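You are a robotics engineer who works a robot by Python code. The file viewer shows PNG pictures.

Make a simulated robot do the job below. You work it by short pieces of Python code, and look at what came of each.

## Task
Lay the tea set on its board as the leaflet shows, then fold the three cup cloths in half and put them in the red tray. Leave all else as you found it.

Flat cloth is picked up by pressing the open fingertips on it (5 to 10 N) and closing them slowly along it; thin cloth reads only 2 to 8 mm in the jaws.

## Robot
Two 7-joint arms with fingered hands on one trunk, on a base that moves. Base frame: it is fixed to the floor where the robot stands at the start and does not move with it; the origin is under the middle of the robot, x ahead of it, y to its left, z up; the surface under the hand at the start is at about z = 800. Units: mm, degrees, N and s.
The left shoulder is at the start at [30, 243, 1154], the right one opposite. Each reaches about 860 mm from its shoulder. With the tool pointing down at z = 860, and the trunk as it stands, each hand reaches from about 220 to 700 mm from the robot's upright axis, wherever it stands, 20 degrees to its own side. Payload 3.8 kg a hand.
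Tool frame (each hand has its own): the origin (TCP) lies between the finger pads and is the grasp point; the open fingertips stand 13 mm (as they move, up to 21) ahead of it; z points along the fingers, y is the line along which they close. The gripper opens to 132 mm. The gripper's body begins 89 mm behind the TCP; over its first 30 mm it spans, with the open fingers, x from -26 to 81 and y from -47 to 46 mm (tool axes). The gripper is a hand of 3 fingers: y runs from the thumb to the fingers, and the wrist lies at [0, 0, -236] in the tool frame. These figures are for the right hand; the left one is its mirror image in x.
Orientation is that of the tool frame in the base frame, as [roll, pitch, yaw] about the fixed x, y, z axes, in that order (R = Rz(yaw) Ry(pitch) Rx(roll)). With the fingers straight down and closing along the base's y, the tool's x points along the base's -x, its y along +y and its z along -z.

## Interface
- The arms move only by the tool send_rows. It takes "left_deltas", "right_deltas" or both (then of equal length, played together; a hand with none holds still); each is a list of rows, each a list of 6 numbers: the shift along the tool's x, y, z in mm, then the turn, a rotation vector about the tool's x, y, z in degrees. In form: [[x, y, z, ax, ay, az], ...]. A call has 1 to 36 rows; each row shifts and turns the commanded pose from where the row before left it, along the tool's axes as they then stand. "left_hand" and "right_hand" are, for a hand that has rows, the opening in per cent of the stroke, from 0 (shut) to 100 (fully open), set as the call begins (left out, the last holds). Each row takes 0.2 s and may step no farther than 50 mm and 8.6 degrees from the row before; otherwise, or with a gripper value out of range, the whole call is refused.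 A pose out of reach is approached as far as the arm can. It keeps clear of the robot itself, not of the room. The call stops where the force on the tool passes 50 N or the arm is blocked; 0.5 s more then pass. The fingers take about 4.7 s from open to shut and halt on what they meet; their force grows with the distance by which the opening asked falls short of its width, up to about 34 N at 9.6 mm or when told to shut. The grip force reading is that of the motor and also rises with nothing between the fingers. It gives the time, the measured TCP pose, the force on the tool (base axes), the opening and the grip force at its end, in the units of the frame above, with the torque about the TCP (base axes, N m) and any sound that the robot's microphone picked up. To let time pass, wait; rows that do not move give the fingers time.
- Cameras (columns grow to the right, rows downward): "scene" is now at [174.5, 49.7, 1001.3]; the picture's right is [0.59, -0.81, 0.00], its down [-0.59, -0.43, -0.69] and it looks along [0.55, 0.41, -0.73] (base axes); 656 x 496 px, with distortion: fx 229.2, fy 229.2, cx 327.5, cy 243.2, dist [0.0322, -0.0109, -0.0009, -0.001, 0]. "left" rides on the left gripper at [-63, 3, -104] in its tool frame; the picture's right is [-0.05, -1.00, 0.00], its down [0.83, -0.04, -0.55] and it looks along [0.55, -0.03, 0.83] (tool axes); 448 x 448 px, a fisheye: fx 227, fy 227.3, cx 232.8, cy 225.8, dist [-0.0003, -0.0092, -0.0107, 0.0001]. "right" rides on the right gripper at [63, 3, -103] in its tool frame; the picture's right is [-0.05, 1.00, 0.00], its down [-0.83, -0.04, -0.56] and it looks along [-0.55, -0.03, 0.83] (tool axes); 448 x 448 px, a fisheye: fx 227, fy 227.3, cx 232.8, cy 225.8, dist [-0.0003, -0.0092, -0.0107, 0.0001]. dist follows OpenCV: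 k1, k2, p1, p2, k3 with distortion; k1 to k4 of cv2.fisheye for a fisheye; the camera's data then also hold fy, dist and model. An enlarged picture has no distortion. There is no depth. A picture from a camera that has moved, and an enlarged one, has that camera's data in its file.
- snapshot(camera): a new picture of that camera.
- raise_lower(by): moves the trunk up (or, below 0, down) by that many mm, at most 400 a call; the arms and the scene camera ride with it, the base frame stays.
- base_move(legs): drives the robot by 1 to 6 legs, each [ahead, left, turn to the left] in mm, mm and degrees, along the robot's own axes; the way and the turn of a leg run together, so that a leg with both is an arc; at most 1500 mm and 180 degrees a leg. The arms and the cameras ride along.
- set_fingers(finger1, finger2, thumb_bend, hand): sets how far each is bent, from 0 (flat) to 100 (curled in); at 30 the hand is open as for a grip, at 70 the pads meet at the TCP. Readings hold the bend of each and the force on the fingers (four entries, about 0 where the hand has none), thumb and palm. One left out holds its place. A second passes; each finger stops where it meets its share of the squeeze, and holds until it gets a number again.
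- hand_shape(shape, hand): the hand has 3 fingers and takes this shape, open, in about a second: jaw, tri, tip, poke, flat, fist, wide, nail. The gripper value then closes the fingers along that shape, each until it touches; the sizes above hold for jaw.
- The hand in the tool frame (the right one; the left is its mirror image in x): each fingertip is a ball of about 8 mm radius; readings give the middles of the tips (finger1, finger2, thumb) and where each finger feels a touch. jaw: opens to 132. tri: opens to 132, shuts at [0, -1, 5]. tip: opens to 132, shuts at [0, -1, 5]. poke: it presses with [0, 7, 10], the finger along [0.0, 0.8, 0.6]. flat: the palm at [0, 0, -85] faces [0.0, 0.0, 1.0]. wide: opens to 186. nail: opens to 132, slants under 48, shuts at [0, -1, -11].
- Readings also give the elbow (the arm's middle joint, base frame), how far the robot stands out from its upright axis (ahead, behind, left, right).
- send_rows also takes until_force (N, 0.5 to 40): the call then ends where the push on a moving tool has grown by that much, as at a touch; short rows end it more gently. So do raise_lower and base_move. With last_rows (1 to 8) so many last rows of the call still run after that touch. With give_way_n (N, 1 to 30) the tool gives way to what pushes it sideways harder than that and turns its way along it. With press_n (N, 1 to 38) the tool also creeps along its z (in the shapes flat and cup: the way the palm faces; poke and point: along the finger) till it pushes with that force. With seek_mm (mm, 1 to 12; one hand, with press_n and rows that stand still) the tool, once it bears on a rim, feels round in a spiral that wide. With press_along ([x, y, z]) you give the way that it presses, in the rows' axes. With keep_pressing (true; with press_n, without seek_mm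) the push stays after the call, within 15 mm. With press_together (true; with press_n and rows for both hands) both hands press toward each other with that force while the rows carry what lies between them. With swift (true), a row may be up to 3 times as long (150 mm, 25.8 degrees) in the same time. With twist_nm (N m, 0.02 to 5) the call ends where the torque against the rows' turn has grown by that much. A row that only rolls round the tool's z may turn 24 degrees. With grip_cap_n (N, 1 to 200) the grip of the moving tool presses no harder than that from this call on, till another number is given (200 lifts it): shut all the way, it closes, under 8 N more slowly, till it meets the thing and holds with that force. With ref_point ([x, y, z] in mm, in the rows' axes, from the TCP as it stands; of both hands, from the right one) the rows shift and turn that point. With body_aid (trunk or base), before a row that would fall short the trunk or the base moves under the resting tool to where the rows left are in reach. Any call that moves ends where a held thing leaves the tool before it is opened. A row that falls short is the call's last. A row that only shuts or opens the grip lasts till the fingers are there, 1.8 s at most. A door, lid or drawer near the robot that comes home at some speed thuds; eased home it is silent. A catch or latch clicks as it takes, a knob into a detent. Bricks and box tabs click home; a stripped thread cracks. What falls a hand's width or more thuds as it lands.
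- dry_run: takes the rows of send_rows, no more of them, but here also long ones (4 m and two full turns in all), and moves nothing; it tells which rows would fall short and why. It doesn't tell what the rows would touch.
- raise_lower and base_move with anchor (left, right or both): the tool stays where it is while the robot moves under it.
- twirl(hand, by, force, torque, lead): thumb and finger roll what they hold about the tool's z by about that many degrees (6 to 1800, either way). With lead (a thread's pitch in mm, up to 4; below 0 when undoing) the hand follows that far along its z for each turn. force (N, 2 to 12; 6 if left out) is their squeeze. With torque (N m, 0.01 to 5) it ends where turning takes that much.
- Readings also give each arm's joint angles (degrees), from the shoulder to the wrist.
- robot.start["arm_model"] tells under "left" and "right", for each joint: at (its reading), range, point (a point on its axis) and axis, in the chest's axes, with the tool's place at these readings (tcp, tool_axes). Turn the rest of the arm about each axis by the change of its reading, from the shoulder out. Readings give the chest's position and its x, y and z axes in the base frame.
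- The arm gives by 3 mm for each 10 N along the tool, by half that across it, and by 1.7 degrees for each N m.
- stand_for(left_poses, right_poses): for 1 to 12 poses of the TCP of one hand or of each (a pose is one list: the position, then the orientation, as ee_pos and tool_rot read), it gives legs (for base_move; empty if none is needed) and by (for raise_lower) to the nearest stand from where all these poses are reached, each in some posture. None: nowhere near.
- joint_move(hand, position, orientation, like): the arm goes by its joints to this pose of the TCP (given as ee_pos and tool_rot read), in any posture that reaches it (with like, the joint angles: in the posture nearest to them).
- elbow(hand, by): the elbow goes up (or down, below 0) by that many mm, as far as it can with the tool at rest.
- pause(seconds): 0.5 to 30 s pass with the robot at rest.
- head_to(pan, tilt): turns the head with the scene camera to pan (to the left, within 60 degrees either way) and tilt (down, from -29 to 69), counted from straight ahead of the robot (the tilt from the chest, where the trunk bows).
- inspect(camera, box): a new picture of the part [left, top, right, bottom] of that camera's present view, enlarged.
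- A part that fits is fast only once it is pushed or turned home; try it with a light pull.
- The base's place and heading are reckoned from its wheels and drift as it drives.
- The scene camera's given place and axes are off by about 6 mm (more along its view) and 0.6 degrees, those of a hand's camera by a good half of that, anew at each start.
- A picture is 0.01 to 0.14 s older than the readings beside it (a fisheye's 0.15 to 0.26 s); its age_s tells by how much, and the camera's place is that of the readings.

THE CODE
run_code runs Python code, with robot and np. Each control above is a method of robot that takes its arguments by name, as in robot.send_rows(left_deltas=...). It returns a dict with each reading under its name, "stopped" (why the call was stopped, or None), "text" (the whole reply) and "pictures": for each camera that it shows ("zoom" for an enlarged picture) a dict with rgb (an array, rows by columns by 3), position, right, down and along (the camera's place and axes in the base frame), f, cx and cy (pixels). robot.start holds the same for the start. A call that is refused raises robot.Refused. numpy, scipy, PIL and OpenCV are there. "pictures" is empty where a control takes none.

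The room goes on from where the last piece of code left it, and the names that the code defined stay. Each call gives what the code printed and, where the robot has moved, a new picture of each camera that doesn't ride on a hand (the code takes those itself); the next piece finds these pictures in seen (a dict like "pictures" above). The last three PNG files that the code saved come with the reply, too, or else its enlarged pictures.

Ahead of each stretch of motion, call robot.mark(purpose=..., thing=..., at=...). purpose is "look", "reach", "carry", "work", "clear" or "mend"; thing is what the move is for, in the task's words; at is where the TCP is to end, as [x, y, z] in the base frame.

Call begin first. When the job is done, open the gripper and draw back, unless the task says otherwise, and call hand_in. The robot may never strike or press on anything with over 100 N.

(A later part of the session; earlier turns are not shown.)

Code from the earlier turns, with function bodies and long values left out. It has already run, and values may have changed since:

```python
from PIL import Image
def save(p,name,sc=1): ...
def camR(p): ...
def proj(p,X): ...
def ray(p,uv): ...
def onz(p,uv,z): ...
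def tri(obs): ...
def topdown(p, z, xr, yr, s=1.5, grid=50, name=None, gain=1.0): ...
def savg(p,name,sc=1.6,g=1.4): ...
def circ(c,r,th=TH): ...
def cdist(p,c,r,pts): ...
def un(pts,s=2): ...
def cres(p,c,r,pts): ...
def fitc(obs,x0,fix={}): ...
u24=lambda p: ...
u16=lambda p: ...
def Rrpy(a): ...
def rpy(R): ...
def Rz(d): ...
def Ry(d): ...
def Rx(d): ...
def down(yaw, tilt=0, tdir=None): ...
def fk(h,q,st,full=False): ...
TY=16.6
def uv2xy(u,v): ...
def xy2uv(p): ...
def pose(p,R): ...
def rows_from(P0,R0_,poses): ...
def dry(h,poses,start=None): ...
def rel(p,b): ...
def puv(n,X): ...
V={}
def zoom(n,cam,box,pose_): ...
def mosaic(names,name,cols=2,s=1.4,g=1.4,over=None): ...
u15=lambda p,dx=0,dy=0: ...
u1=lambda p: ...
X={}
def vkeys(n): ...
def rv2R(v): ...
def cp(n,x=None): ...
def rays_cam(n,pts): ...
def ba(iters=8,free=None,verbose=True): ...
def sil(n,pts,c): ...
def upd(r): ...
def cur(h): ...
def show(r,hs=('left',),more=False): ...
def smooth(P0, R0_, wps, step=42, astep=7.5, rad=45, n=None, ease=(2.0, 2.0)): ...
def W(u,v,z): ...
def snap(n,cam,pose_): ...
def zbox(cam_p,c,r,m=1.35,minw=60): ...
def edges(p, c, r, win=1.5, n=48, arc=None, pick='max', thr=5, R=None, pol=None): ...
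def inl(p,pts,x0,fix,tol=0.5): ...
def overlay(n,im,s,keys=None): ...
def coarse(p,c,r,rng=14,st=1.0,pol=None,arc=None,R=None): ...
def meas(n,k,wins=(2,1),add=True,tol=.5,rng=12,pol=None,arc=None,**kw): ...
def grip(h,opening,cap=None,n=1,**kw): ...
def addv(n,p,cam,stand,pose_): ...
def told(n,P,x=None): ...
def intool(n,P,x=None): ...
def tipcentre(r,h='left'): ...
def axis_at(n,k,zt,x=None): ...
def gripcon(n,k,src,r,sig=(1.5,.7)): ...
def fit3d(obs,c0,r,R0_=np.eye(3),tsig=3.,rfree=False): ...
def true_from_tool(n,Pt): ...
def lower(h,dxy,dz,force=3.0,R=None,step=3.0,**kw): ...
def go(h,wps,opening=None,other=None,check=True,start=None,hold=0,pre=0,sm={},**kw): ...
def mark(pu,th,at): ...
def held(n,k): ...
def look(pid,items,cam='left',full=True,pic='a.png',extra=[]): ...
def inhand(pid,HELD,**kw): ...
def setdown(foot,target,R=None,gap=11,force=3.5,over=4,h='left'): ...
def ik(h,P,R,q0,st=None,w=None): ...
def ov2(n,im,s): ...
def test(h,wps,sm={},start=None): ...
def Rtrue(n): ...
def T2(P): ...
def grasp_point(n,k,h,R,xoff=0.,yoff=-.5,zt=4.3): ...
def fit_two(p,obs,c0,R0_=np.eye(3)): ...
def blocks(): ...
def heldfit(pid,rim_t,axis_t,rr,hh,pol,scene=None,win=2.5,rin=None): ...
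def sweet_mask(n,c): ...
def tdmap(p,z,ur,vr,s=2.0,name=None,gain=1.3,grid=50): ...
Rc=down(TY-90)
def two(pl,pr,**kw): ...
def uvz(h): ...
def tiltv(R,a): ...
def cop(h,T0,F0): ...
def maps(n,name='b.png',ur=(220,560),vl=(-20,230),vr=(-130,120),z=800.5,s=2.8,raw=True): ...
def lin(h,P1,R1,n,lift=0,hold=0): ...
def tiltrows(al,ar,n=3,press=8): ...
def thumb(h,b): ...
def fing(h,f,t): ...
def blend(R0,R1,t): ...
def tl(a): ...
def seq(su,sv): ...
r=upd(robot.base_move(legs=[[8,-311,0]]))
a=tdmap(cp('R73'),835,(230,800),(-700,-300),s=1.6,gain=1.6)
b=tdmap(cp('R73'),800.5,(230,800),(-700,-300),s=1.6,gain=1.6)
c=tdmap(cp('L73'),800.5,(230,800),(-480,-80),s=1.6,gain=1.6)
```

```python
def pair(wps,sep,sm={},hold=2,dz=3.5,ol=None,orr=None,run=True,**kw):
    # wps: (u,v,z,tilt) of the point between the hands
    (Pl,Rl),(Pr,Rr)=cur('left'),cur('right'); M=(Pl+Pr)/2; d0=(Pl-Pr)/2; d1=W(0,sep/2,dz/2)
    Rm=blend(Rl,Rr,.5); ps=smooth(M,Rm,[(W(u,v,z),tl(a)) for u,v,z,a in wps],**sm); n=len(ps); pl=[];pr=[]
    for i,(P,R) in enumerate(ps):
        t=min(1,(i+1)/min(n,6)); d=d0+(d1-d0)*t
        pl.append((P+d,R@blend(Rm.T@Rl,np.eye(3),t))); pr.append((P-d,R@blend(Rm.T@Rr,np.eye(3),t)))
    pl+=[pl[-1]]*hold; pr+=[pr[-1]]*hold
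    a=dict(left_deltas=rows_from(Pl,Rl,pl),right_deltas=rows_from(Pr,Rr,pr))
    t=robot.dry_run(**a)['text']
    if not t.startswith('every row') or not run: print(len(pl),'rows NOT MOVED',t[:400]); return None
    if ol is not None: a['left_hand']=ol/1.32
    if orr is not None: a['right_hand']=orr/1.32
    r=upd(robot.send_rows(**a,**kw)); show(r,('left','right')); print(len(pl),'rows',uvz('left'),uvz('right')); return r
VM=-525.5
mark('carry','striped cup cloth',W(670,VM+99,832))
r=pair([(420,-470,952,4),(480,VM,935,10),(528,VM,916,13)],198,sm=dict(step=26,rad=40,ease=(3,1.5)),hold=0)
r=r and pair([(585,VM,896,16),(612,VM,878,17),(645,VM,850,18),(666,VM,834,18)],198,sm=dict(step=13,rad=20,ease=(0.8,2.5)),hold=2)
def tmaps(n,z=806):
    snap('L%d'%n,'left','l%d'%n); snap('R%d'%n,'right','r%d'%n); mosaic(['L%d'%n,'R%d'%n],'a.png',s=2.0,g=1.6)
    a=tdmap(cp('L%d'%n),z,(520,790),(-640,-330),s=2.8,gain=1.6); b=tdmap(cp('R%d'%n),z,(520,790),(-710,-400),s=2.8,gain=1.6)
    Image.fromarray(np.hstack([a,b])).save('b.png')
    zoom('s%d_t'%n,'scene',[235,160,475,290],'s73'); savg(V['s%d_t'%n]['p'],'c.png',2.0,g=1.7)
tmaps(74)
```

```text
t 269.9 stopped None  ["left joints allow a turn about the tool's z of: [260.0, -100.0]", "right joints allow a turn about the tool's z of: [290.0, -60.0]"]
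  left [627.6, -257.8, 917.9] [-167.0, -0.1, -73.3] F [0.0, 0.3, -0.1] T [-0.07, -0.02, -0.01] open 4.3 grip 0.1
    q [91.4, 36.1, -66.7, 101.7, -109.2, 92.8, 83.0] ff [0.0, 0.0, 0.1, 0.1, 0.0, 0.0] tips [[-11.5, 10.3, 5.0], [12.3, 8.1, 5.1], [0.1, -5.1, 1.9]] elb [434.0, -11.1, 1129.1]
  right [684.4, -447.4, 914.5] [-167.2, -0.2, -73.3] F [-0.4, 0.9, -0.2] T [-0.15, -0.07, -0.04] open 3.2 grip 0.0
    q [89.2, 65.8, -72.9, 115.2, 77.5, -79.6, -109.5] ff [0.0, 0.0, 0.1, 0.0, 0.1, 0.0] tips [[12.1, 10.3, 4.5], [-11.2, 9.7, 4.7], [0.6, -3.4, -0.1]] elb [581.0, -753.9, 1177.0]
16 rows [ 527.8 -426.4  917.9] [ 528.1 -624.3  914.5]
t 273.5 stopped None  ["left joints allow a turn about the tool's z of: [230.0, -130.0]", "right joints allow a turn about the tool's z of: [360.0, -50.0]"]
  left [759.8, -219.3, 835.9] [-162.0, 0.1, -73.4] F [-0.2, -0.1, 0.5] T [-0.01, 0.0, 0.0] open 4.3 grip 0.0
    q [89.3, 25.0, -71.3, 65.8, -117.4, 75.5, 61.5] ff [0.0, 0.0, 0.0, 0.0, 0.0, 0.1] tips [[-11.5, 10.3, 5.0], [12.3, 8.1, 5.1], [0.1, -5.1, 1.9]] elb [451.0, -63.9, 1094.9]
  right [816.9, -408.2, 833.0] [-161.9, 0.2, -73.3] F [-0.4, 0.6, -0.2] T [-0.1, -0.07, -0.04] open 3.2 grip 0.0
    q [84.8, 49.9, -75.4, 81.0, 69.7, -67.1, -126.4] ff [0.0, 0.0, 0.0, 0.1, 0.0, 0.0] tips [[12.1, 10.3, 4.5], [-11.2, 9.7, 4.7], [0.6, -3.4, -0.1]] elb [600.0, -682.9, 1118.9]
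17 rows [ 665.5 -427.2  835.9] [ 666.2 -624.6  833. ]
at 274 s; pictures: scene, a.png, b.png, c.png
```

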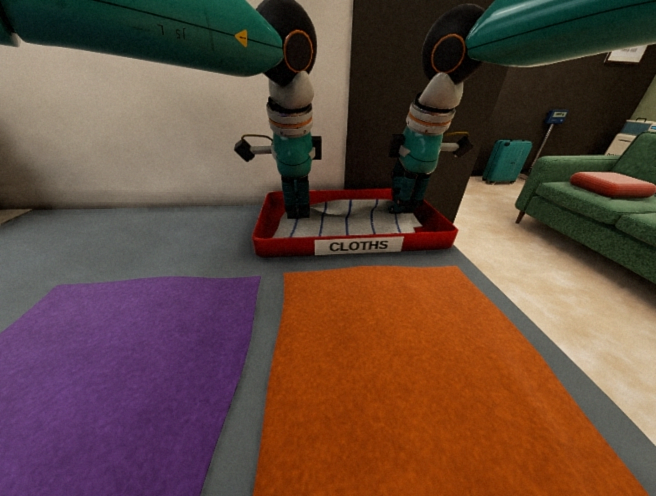

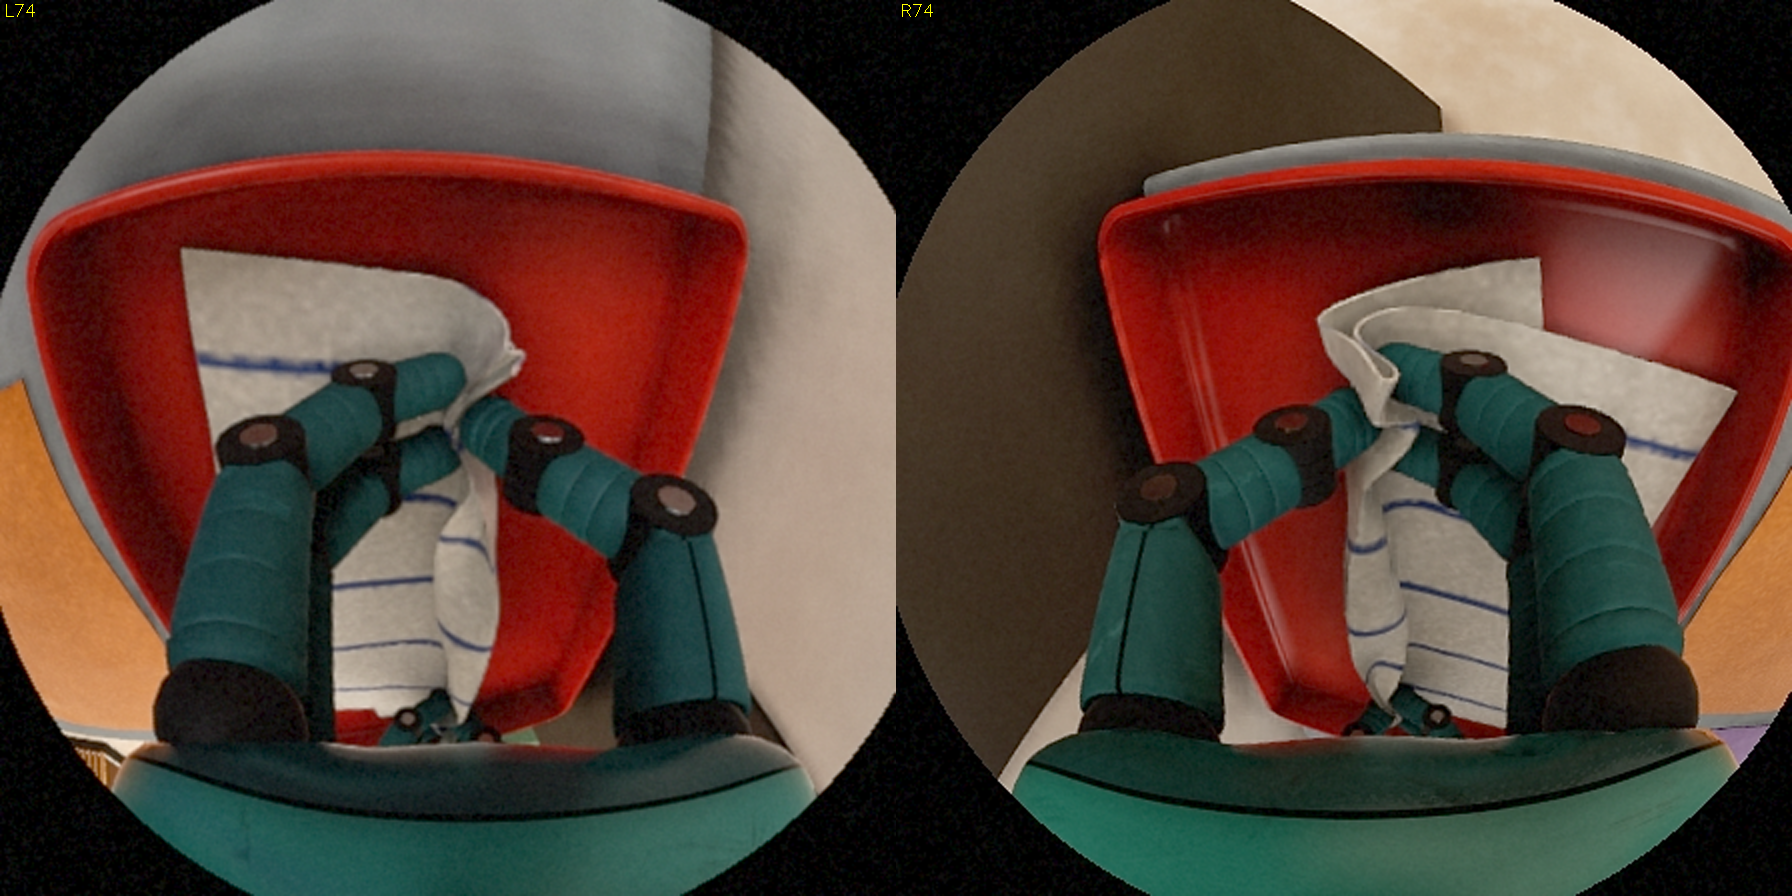

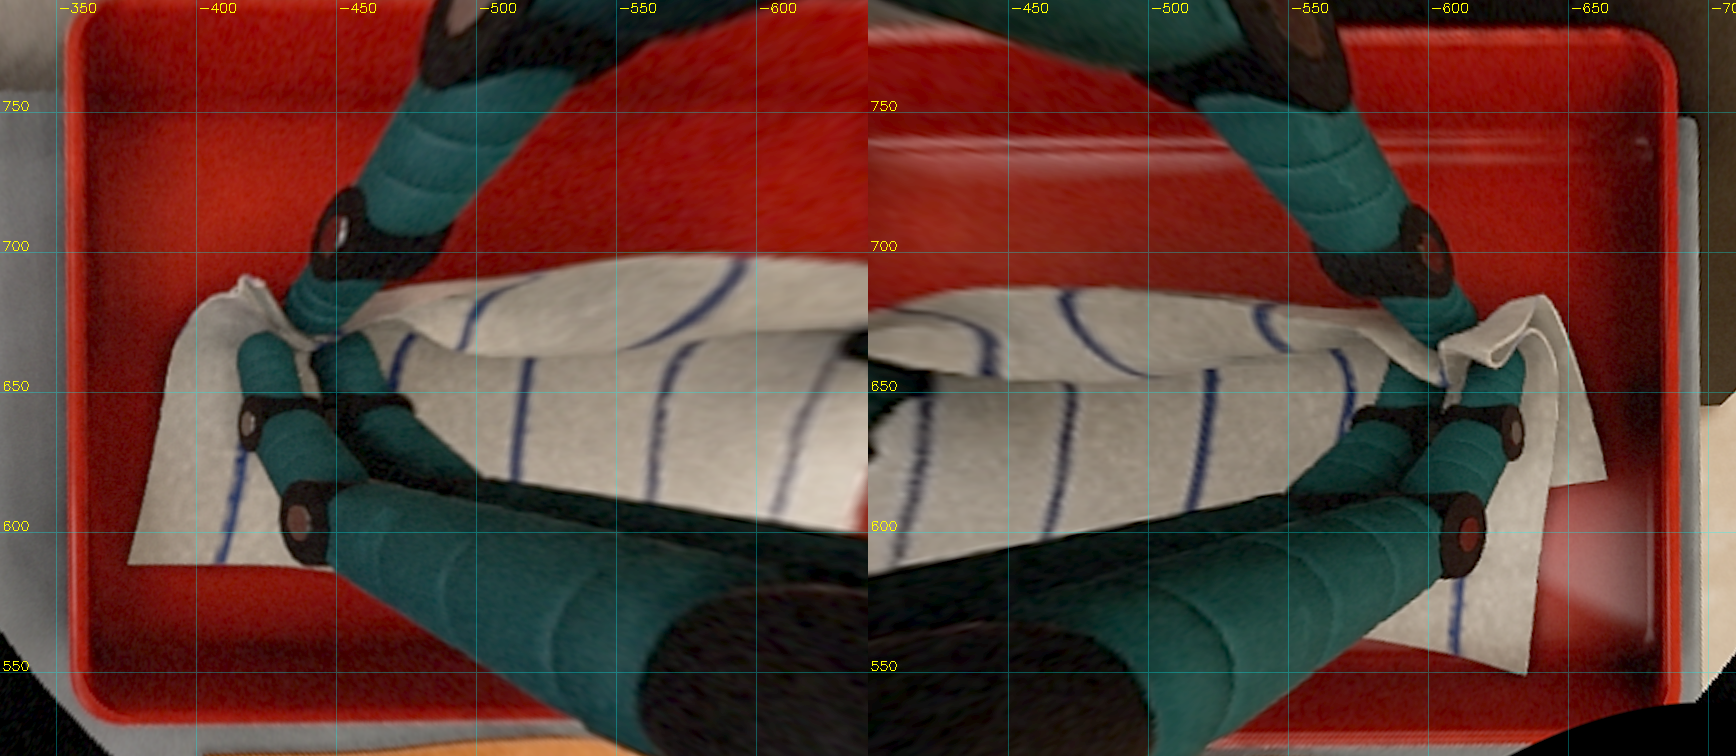

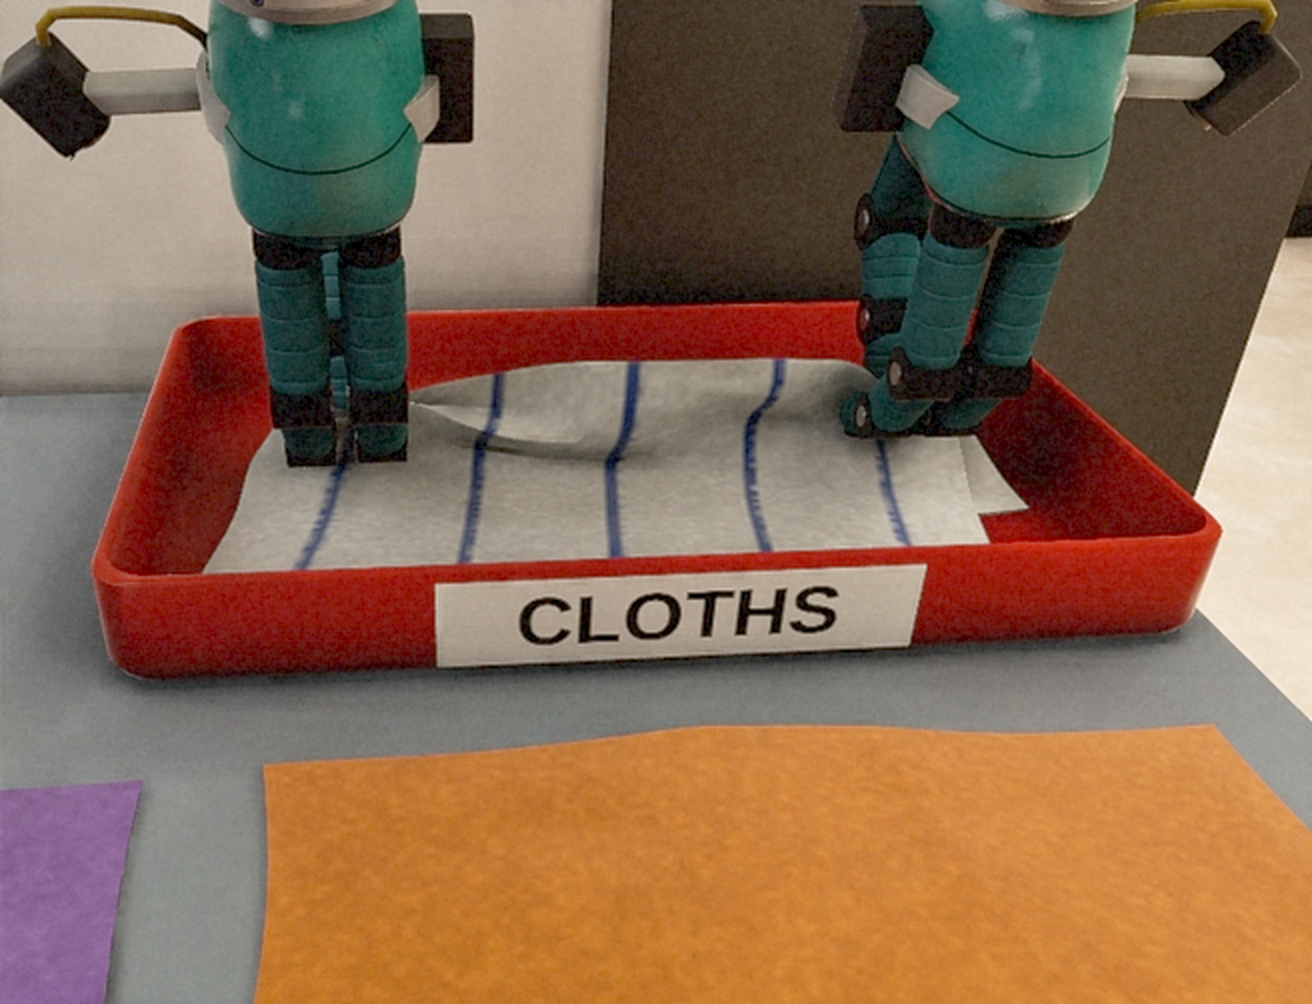

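```python
def both(wl,wr,n=None,sm={},hold=2,ol=None,orr=None,run=True,**kw):
    # wl, wr: lists of (u,v,z,tilt); same count, played in step
    (Pl,Rl),(Pr,Rr)=cur('left'),cur('right')
    A=[np.r_[Pl,Pr,0,0]]+[np.r_[W(*a[:3]),W(*b[:3]),a[3],b[3]] for a,b in zip(wl,wr)]
    def tiltof(R): z=Rz(-TY)@R[:,2]; return np.degrees(np.arctan2(z[0],-z[2]))
    A[0][6:]=tiltof(Rl),tiltof(Rr); A=np.array(A)
    step=sm.get('step',20); rad=sm.get('rad',20); e0,e1=sm.get('ease',(2,2))
    seg=np.maximum(np.maximum(np.linalg.norm(np.diff(A[:,:3],axis=0),axis=1),np.linalg.norm(np.diff(A[:,3:6],axis=0),axis=1)),np.abs(np.diff(A[:,6:],axis=0)).max(1)*step/6.)
    s=np.r_[0,np.cumsum(np.maximum(seg,1e-3))]; d=np.linspace(0,s[-1],max(3,int(s[-1])+1)); D=np.stack([np.interp(d,s,A[:,j]) for j in range(8)],1); S=D.copy()
    for i in range(len(D)):
        w=min(int(rad),i,len(D)-1-i)
        if w>0: ww=np.hanning(2*w+3)[1:-1]; S[i]=ww@D[i-w:i+w+1]/ww.sum()
    if n is None: n=int(np.ceil(s[-1]/step+(e0+e1)/2))
    tt=np.arange(n)+.5; v=np.minimum(1,np.minimum(tt/max(e0,1e-3),(n-tt)/max(e1,1e-3))); x=np.cumsum(v)/v.sum()*s[-1]
    Q=np.stack([np.interp(x,d,S[:,j]) for j in range(8)],1)
    El=tl(A[0,6]).T@Rl; Er=tl(A[0,7]).T@Rr
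    pl=[(q[:3],tl(q[6])@blend(El,np.eye(3),min(1,(i+1)/5))) for i,q in enumerate(Q)]; pr=[(q[3:6],tl(q[7])@blend(Er,np.eye(3),min(1,(i+1)/5))) for i,q in enumerate(Q)]
    pl+=[pl[-1]]*hold; pr+=[pr[-1]]*hold
    a=dict(left_deltas=rows_from(Pl,Rl,pl),right_deltas=rows_from(Pr,Rr,pr)); t=robot.dry_run(**a)['text']
    if not t.startswith('every row') or not run: print(len(pl),'rows NOT MOVED',t[:400]); return None
    if ol is not None: a['left_hand']=ol/1.32
    if orr is not None: a['right_hand']=orr/1.32
    r=upd(robot.send_rows(**a,**kw)); show(r,('left','right')); print(len(pl),'rows',uvz('left'),uvz('right')); return r
mark('mend','striped cup cloth',W(695,-425,925))
r=both([(668,-426,880,19),(695,-425,925,20)],[(668,-623,890,19),(695,-621.5,948,20)],sm=dict(step=14,ease=(2,3)),hold=4)
tmaps(75)
```

```text
t 276.8 stopped None  ["left joints allow a turn about the tool's z of: [230.0, -120.0]", "right joints allow a turn about the tool's z of: [360.0, -40.0]"]
  left [787.9, -208.9, 924.9] [-160.0, -0.2, -73.5] F [-0.1, -0.2, 0.2] T [-0.02, -0.03, -0.01] open 4.3 grip 0.0
    q [96.9, 26.3, -67.6, 62.3, -113.2, 80.2, 56.6] ff [0.0, 0.0, 0.0, 0.0, 0.1, 0.0] tips [[-11.5, 10.3, 5.0], [12.3, 8.1, 5.1], [0.1, -5.1, 1.9]] elb [459.8, -67.1, 1142.0]
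  right [843.3, -396.8, 947.7] [-159.9, -0.1, -73.4] F [-0.3, 0.8, -0.4] T [-0.1, -0.05, -0.05] open 2.9 grip 0.2
    q [94.9, 51.4, -71.8, 78.1, 76.2, -75.5, -131.1] ff [0.0, 0.0, 0.0, 0.1, 0.0, 0.0] tips [[12.1, 10.3, 4.5], [-11.2, 9.7, 4.7], [0.6, -3.4, -0.1]] elb [606.0, -672.9, 1174.1]
16 rows [ 695.4 -425.3  924.9] [ 694.8 -621.2  947.7]
at 277 s; pictures: scene, a.png, b.png, c.png
```

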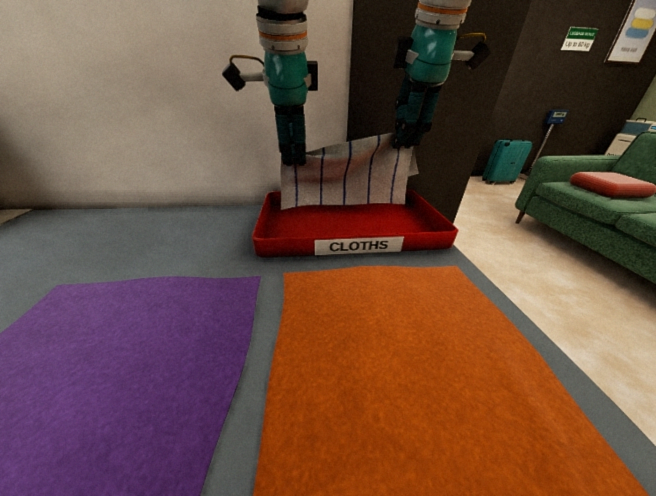

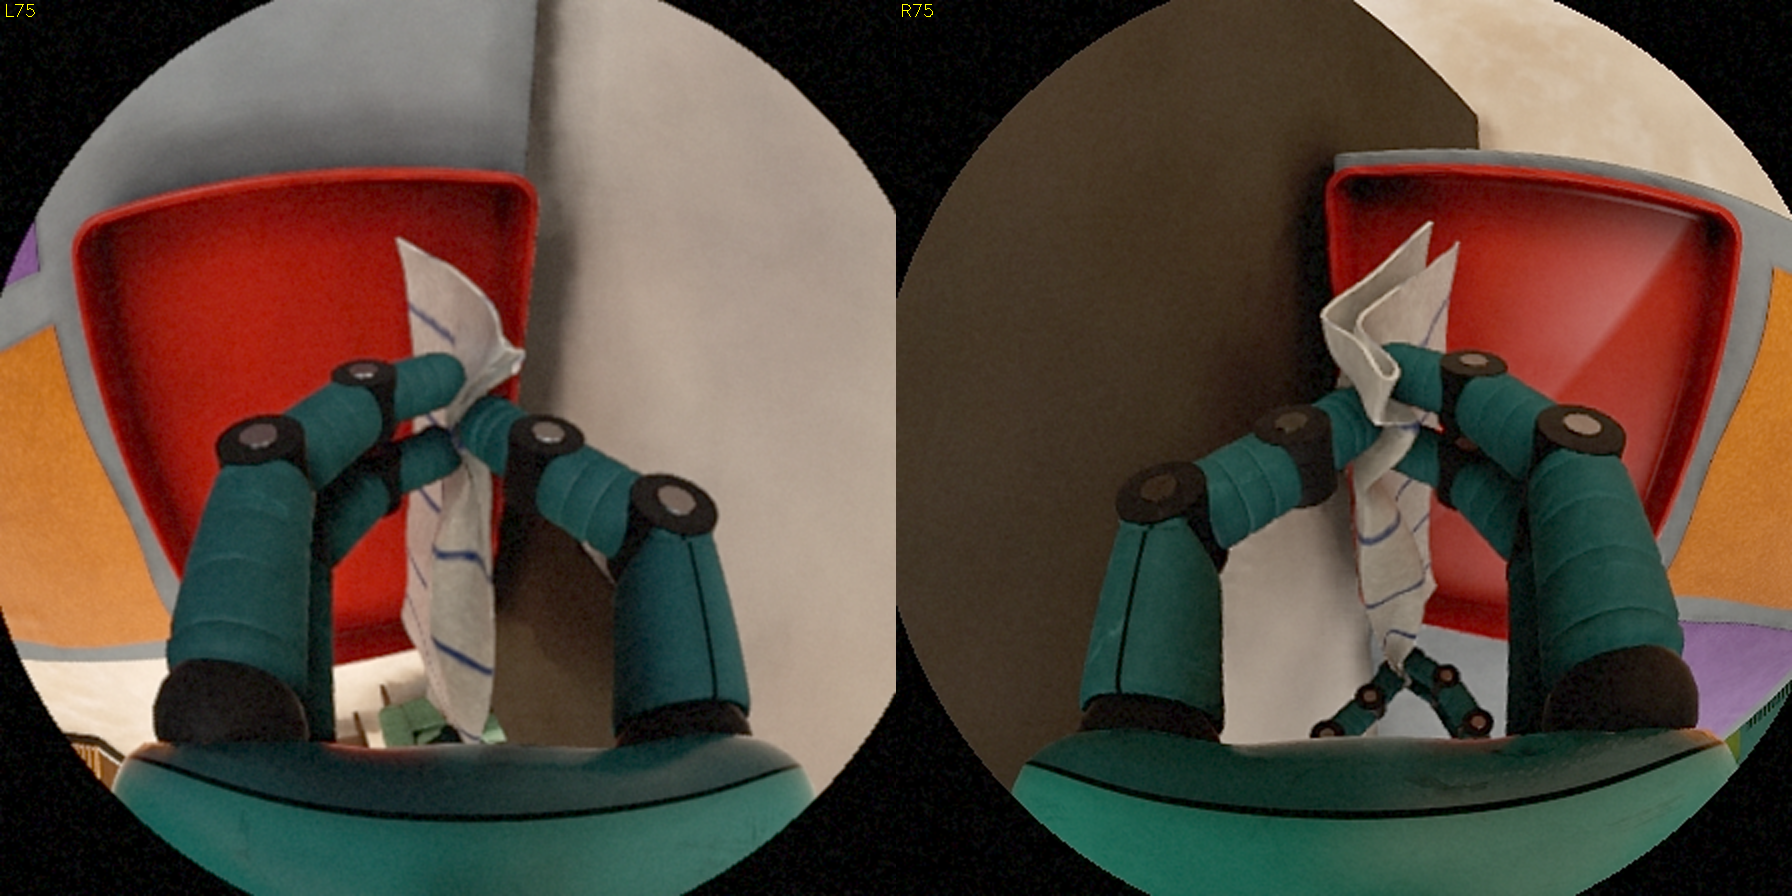

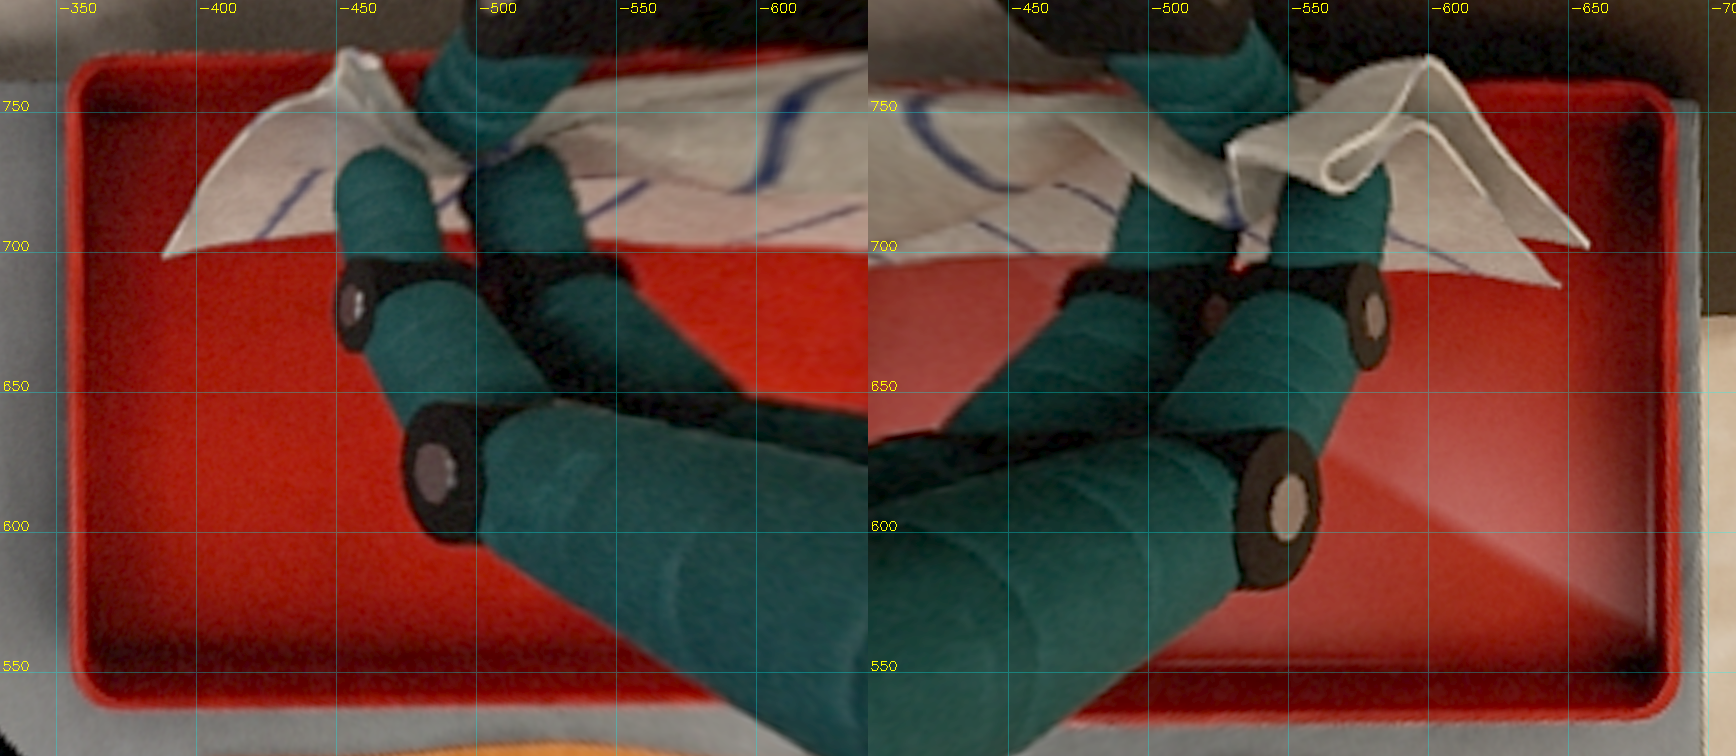

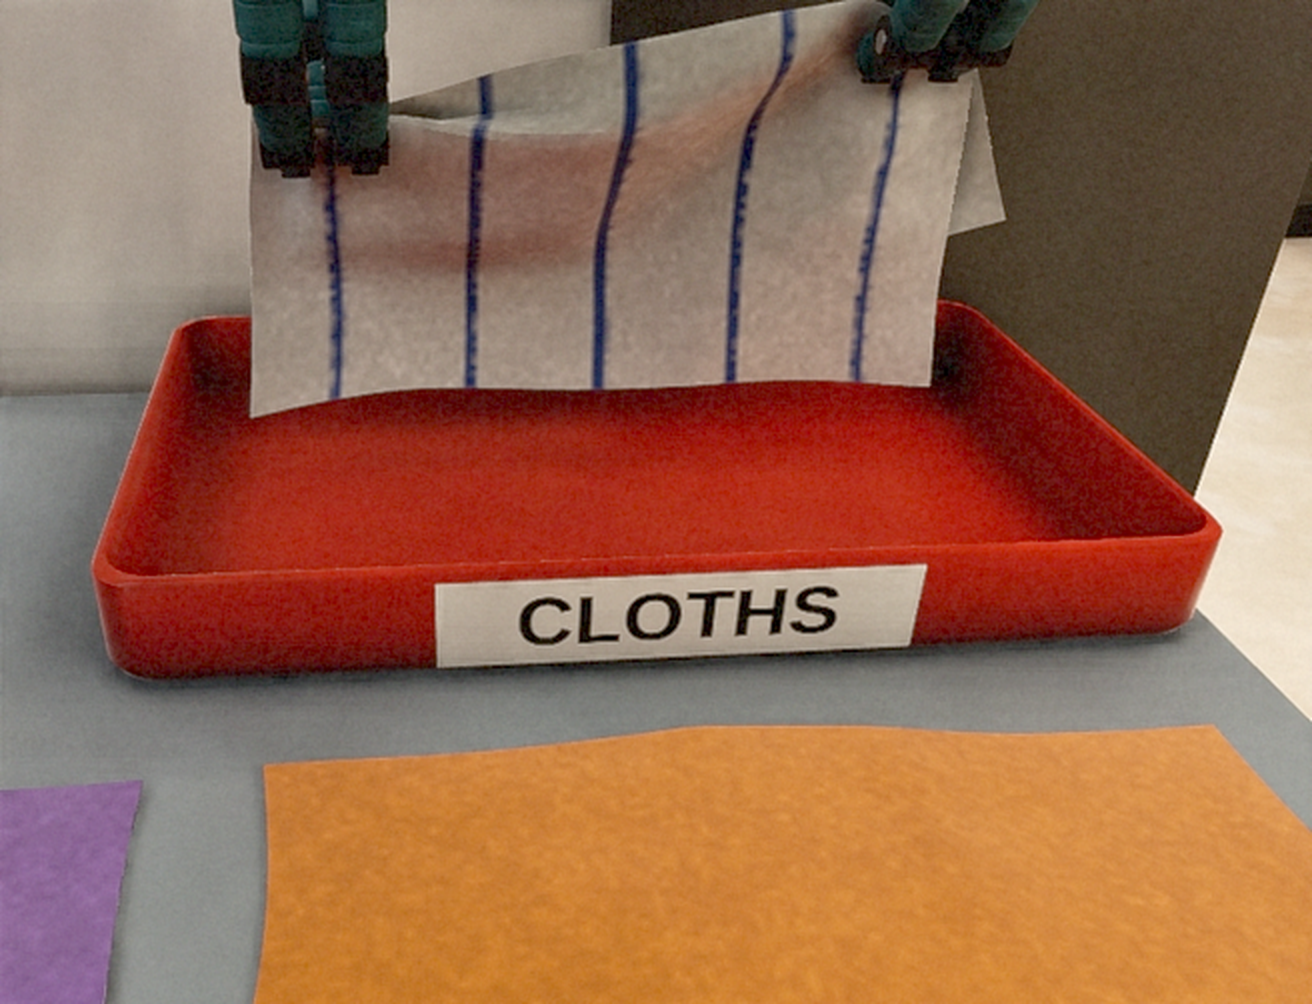

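```python
def tuv(obs):
    o=tri([(cp(n),np.array(px,float)) for n,px in obs]); P=o[0] if isinstance(o,tuple) else o
    return np.r_[xy2uv(P[:2]),P[2]].round(1),(o[1] if isinstance(o,tuple) else None)
h=lambda x,y,off=0:((x-off+.5)/2-.5,(y+.5)/2-.5)
print('NL',tuv([('s75_t',h(250,417)),('L75',h(397,238))]))
print('NR',tuv([('s75_t',h(930,386)),('R75',h(1459,241,896))]))
print('FR',tuv([('s75_t',h(1005,219)),('R75',h(1431,221,896))]))
zoom('l75_z','left',[185,105,285,215],'l75'); zoom('r75_z','right',[200,100,300,220],'r75'); zoom('r75_y','right',[215,240,285,350],'r75'); zoom('l75_y','left',[185,230,265,380],'l75')
mosaic(['l75_z','r75_z','l75_y','r75_y'],'a.png',s=1.8,g=1.3)
```

```text
NL (array([ 696.4, -388.1,  817. ]), array([1.4, 1.4]))
NR (array([ 685.6, -648.2,  826.2]), array([2.3, 2.3]))
FR (array([ 686.1, -663.4,  889. ]), array([2.3, 2.3]))
at 277 s; pictures: a.png
```

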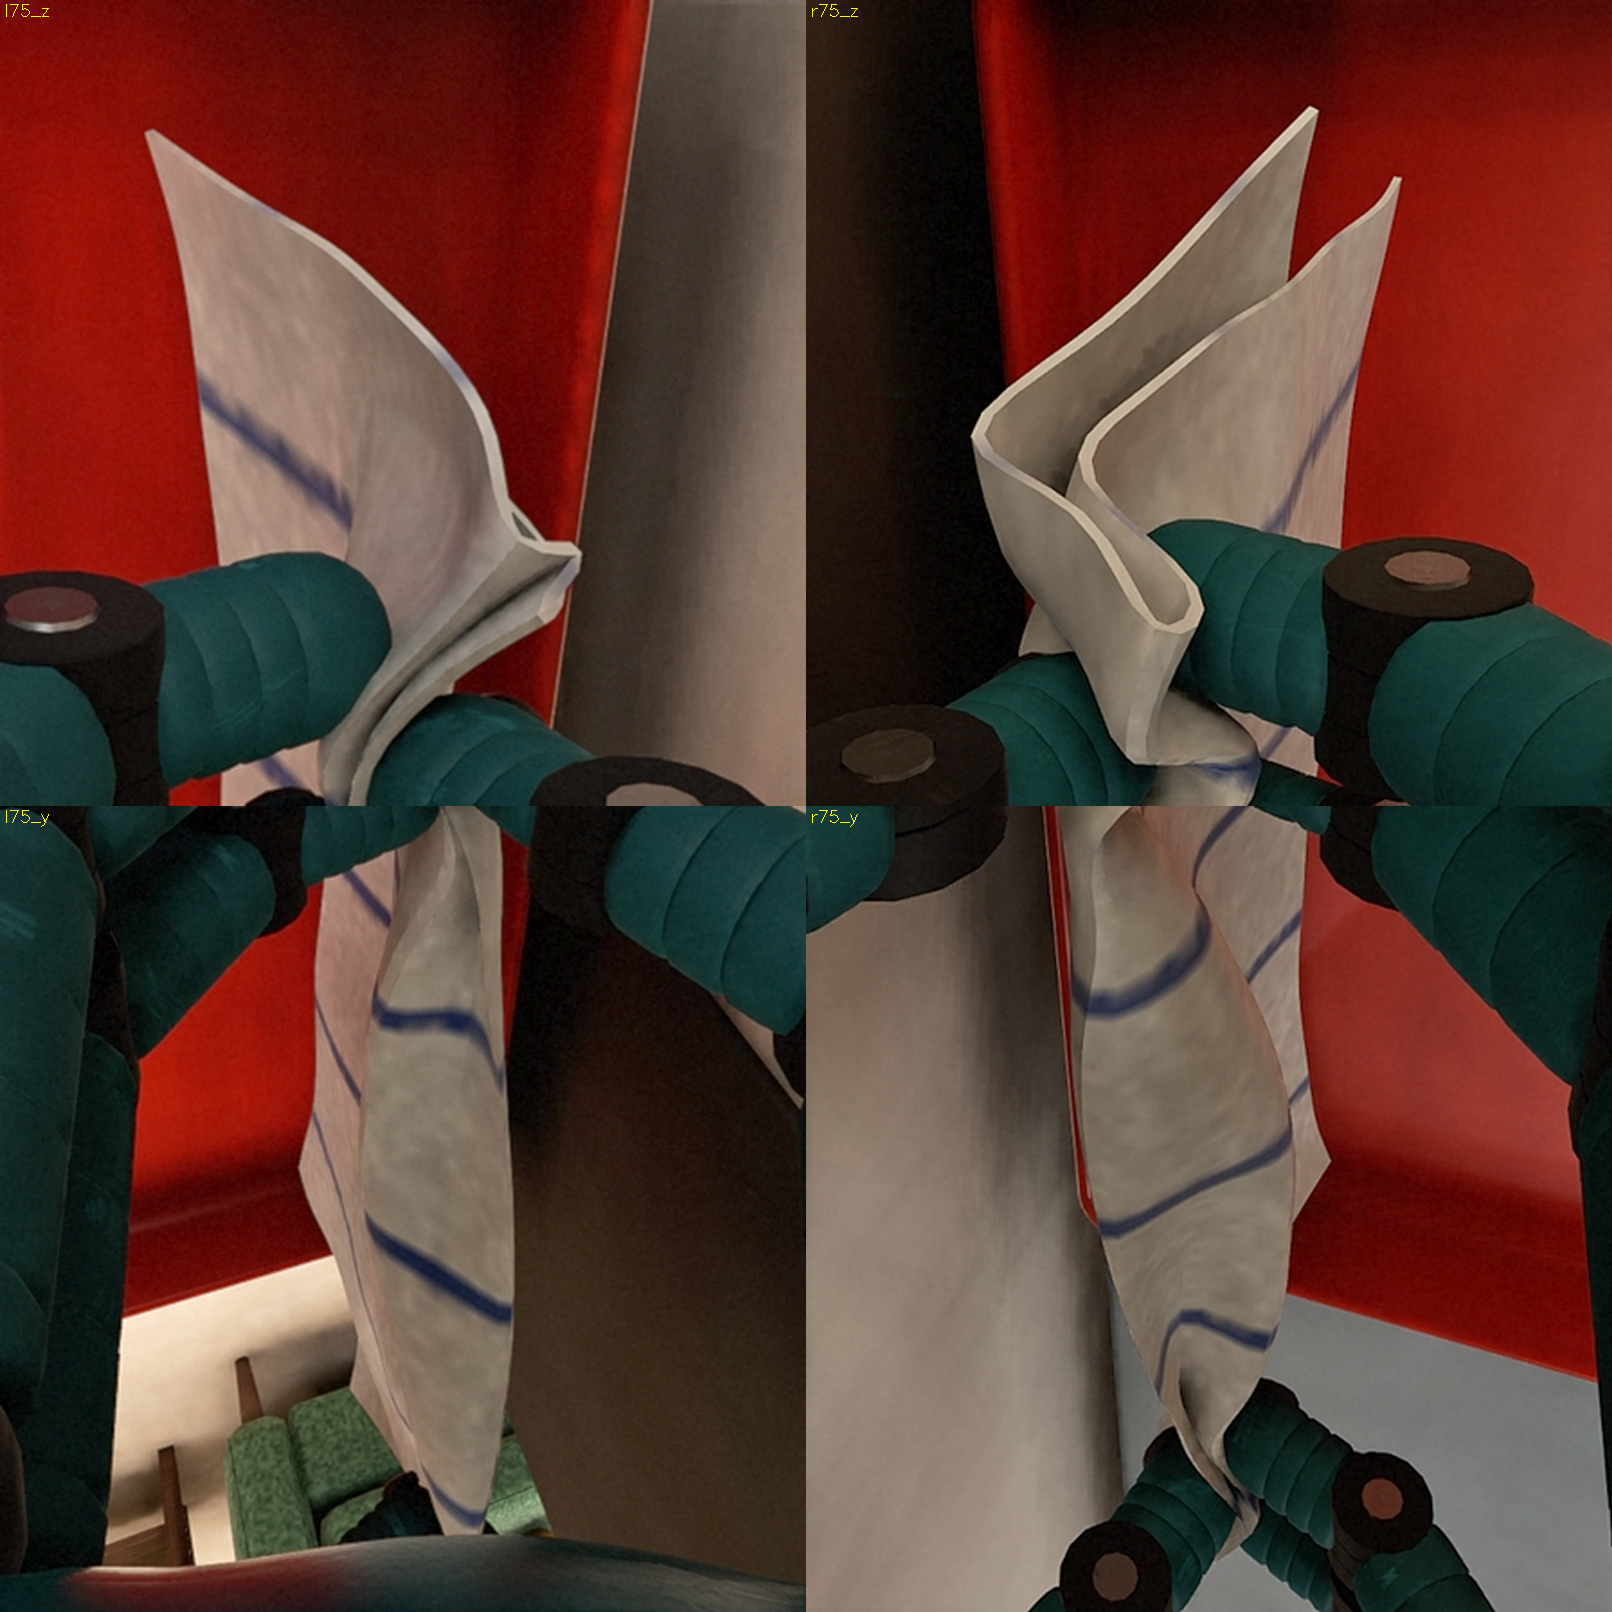

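```python
mark('mend','striped cup cloth',W(708,-430,892))
r=both([(707,-426,916,21),(699,-427,904,21),(699,-428,897,21),(707,-430,892,21)],[(709,-623,933,21),(694,-624,912,21),(694,-625,890,21),(708,-627,874,21)],sm=dict(step=7,rad=6,ease=(1.5,1.5)),hold=3)
tmaps(76)
zoom('l76_z','left',[140,95,300,225],'l76'); zoom('r76_z','right',[180,95,340,225],'r76'); mosaic(['l76_z','r76_z'],'b.png',s=2.0,g=1.3)
```

```text
t 280.5 stopped None  ["left joints allow a turn about the tool's z of: [230.0, -120.0]", "right joints allow a turn about the tool's z of: [360.0, -40.0]"]
  left [799.8, -209.1, 891.6] [-159.3, 0.0, -73.5] F [0.0, 0.1, -0.2] T [-0.04, -0.03, -0.01] open 4.0 grip 0.1
    q [95.0, 23.2, -69.1, 57.1, -115.2, 76.0, 55.1] ff [0.0, 0.0, 0.0, 0.0, 0.1, 0.1] tips [[-11.5, 10.3, 5.0], [12.3, 8.1, 5.1], [0.1, -5.1, 1.9]] elb [462.1, -80.8, 1126.0]
  right [857.9, -398.4, 873.9] [-158.9, -0.1, -73.4] F [-0.5, 0.6, -0.2] T [-0.08, -0.08, -0.05] open 2.9 grip 0.1
    q [88.6, 47.7, -73.5, 73.1, 71.1, -67.9, -132.0] ff [0.0, 0.0, 0.0, 0.1, 0.0, 0.1] tips [[12.1, 10.3, 4.5], [-11.2, 9.7, 4.7], [0.6, -3.4, -0.1]] elb [605.0, -664.9, 1133.9]
18 rows [ 706.7 -428.9  891.6] [ 708.3 -626.9  873.9]
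at 281 s; pictures: scene, a.png, c.png, b.png
```

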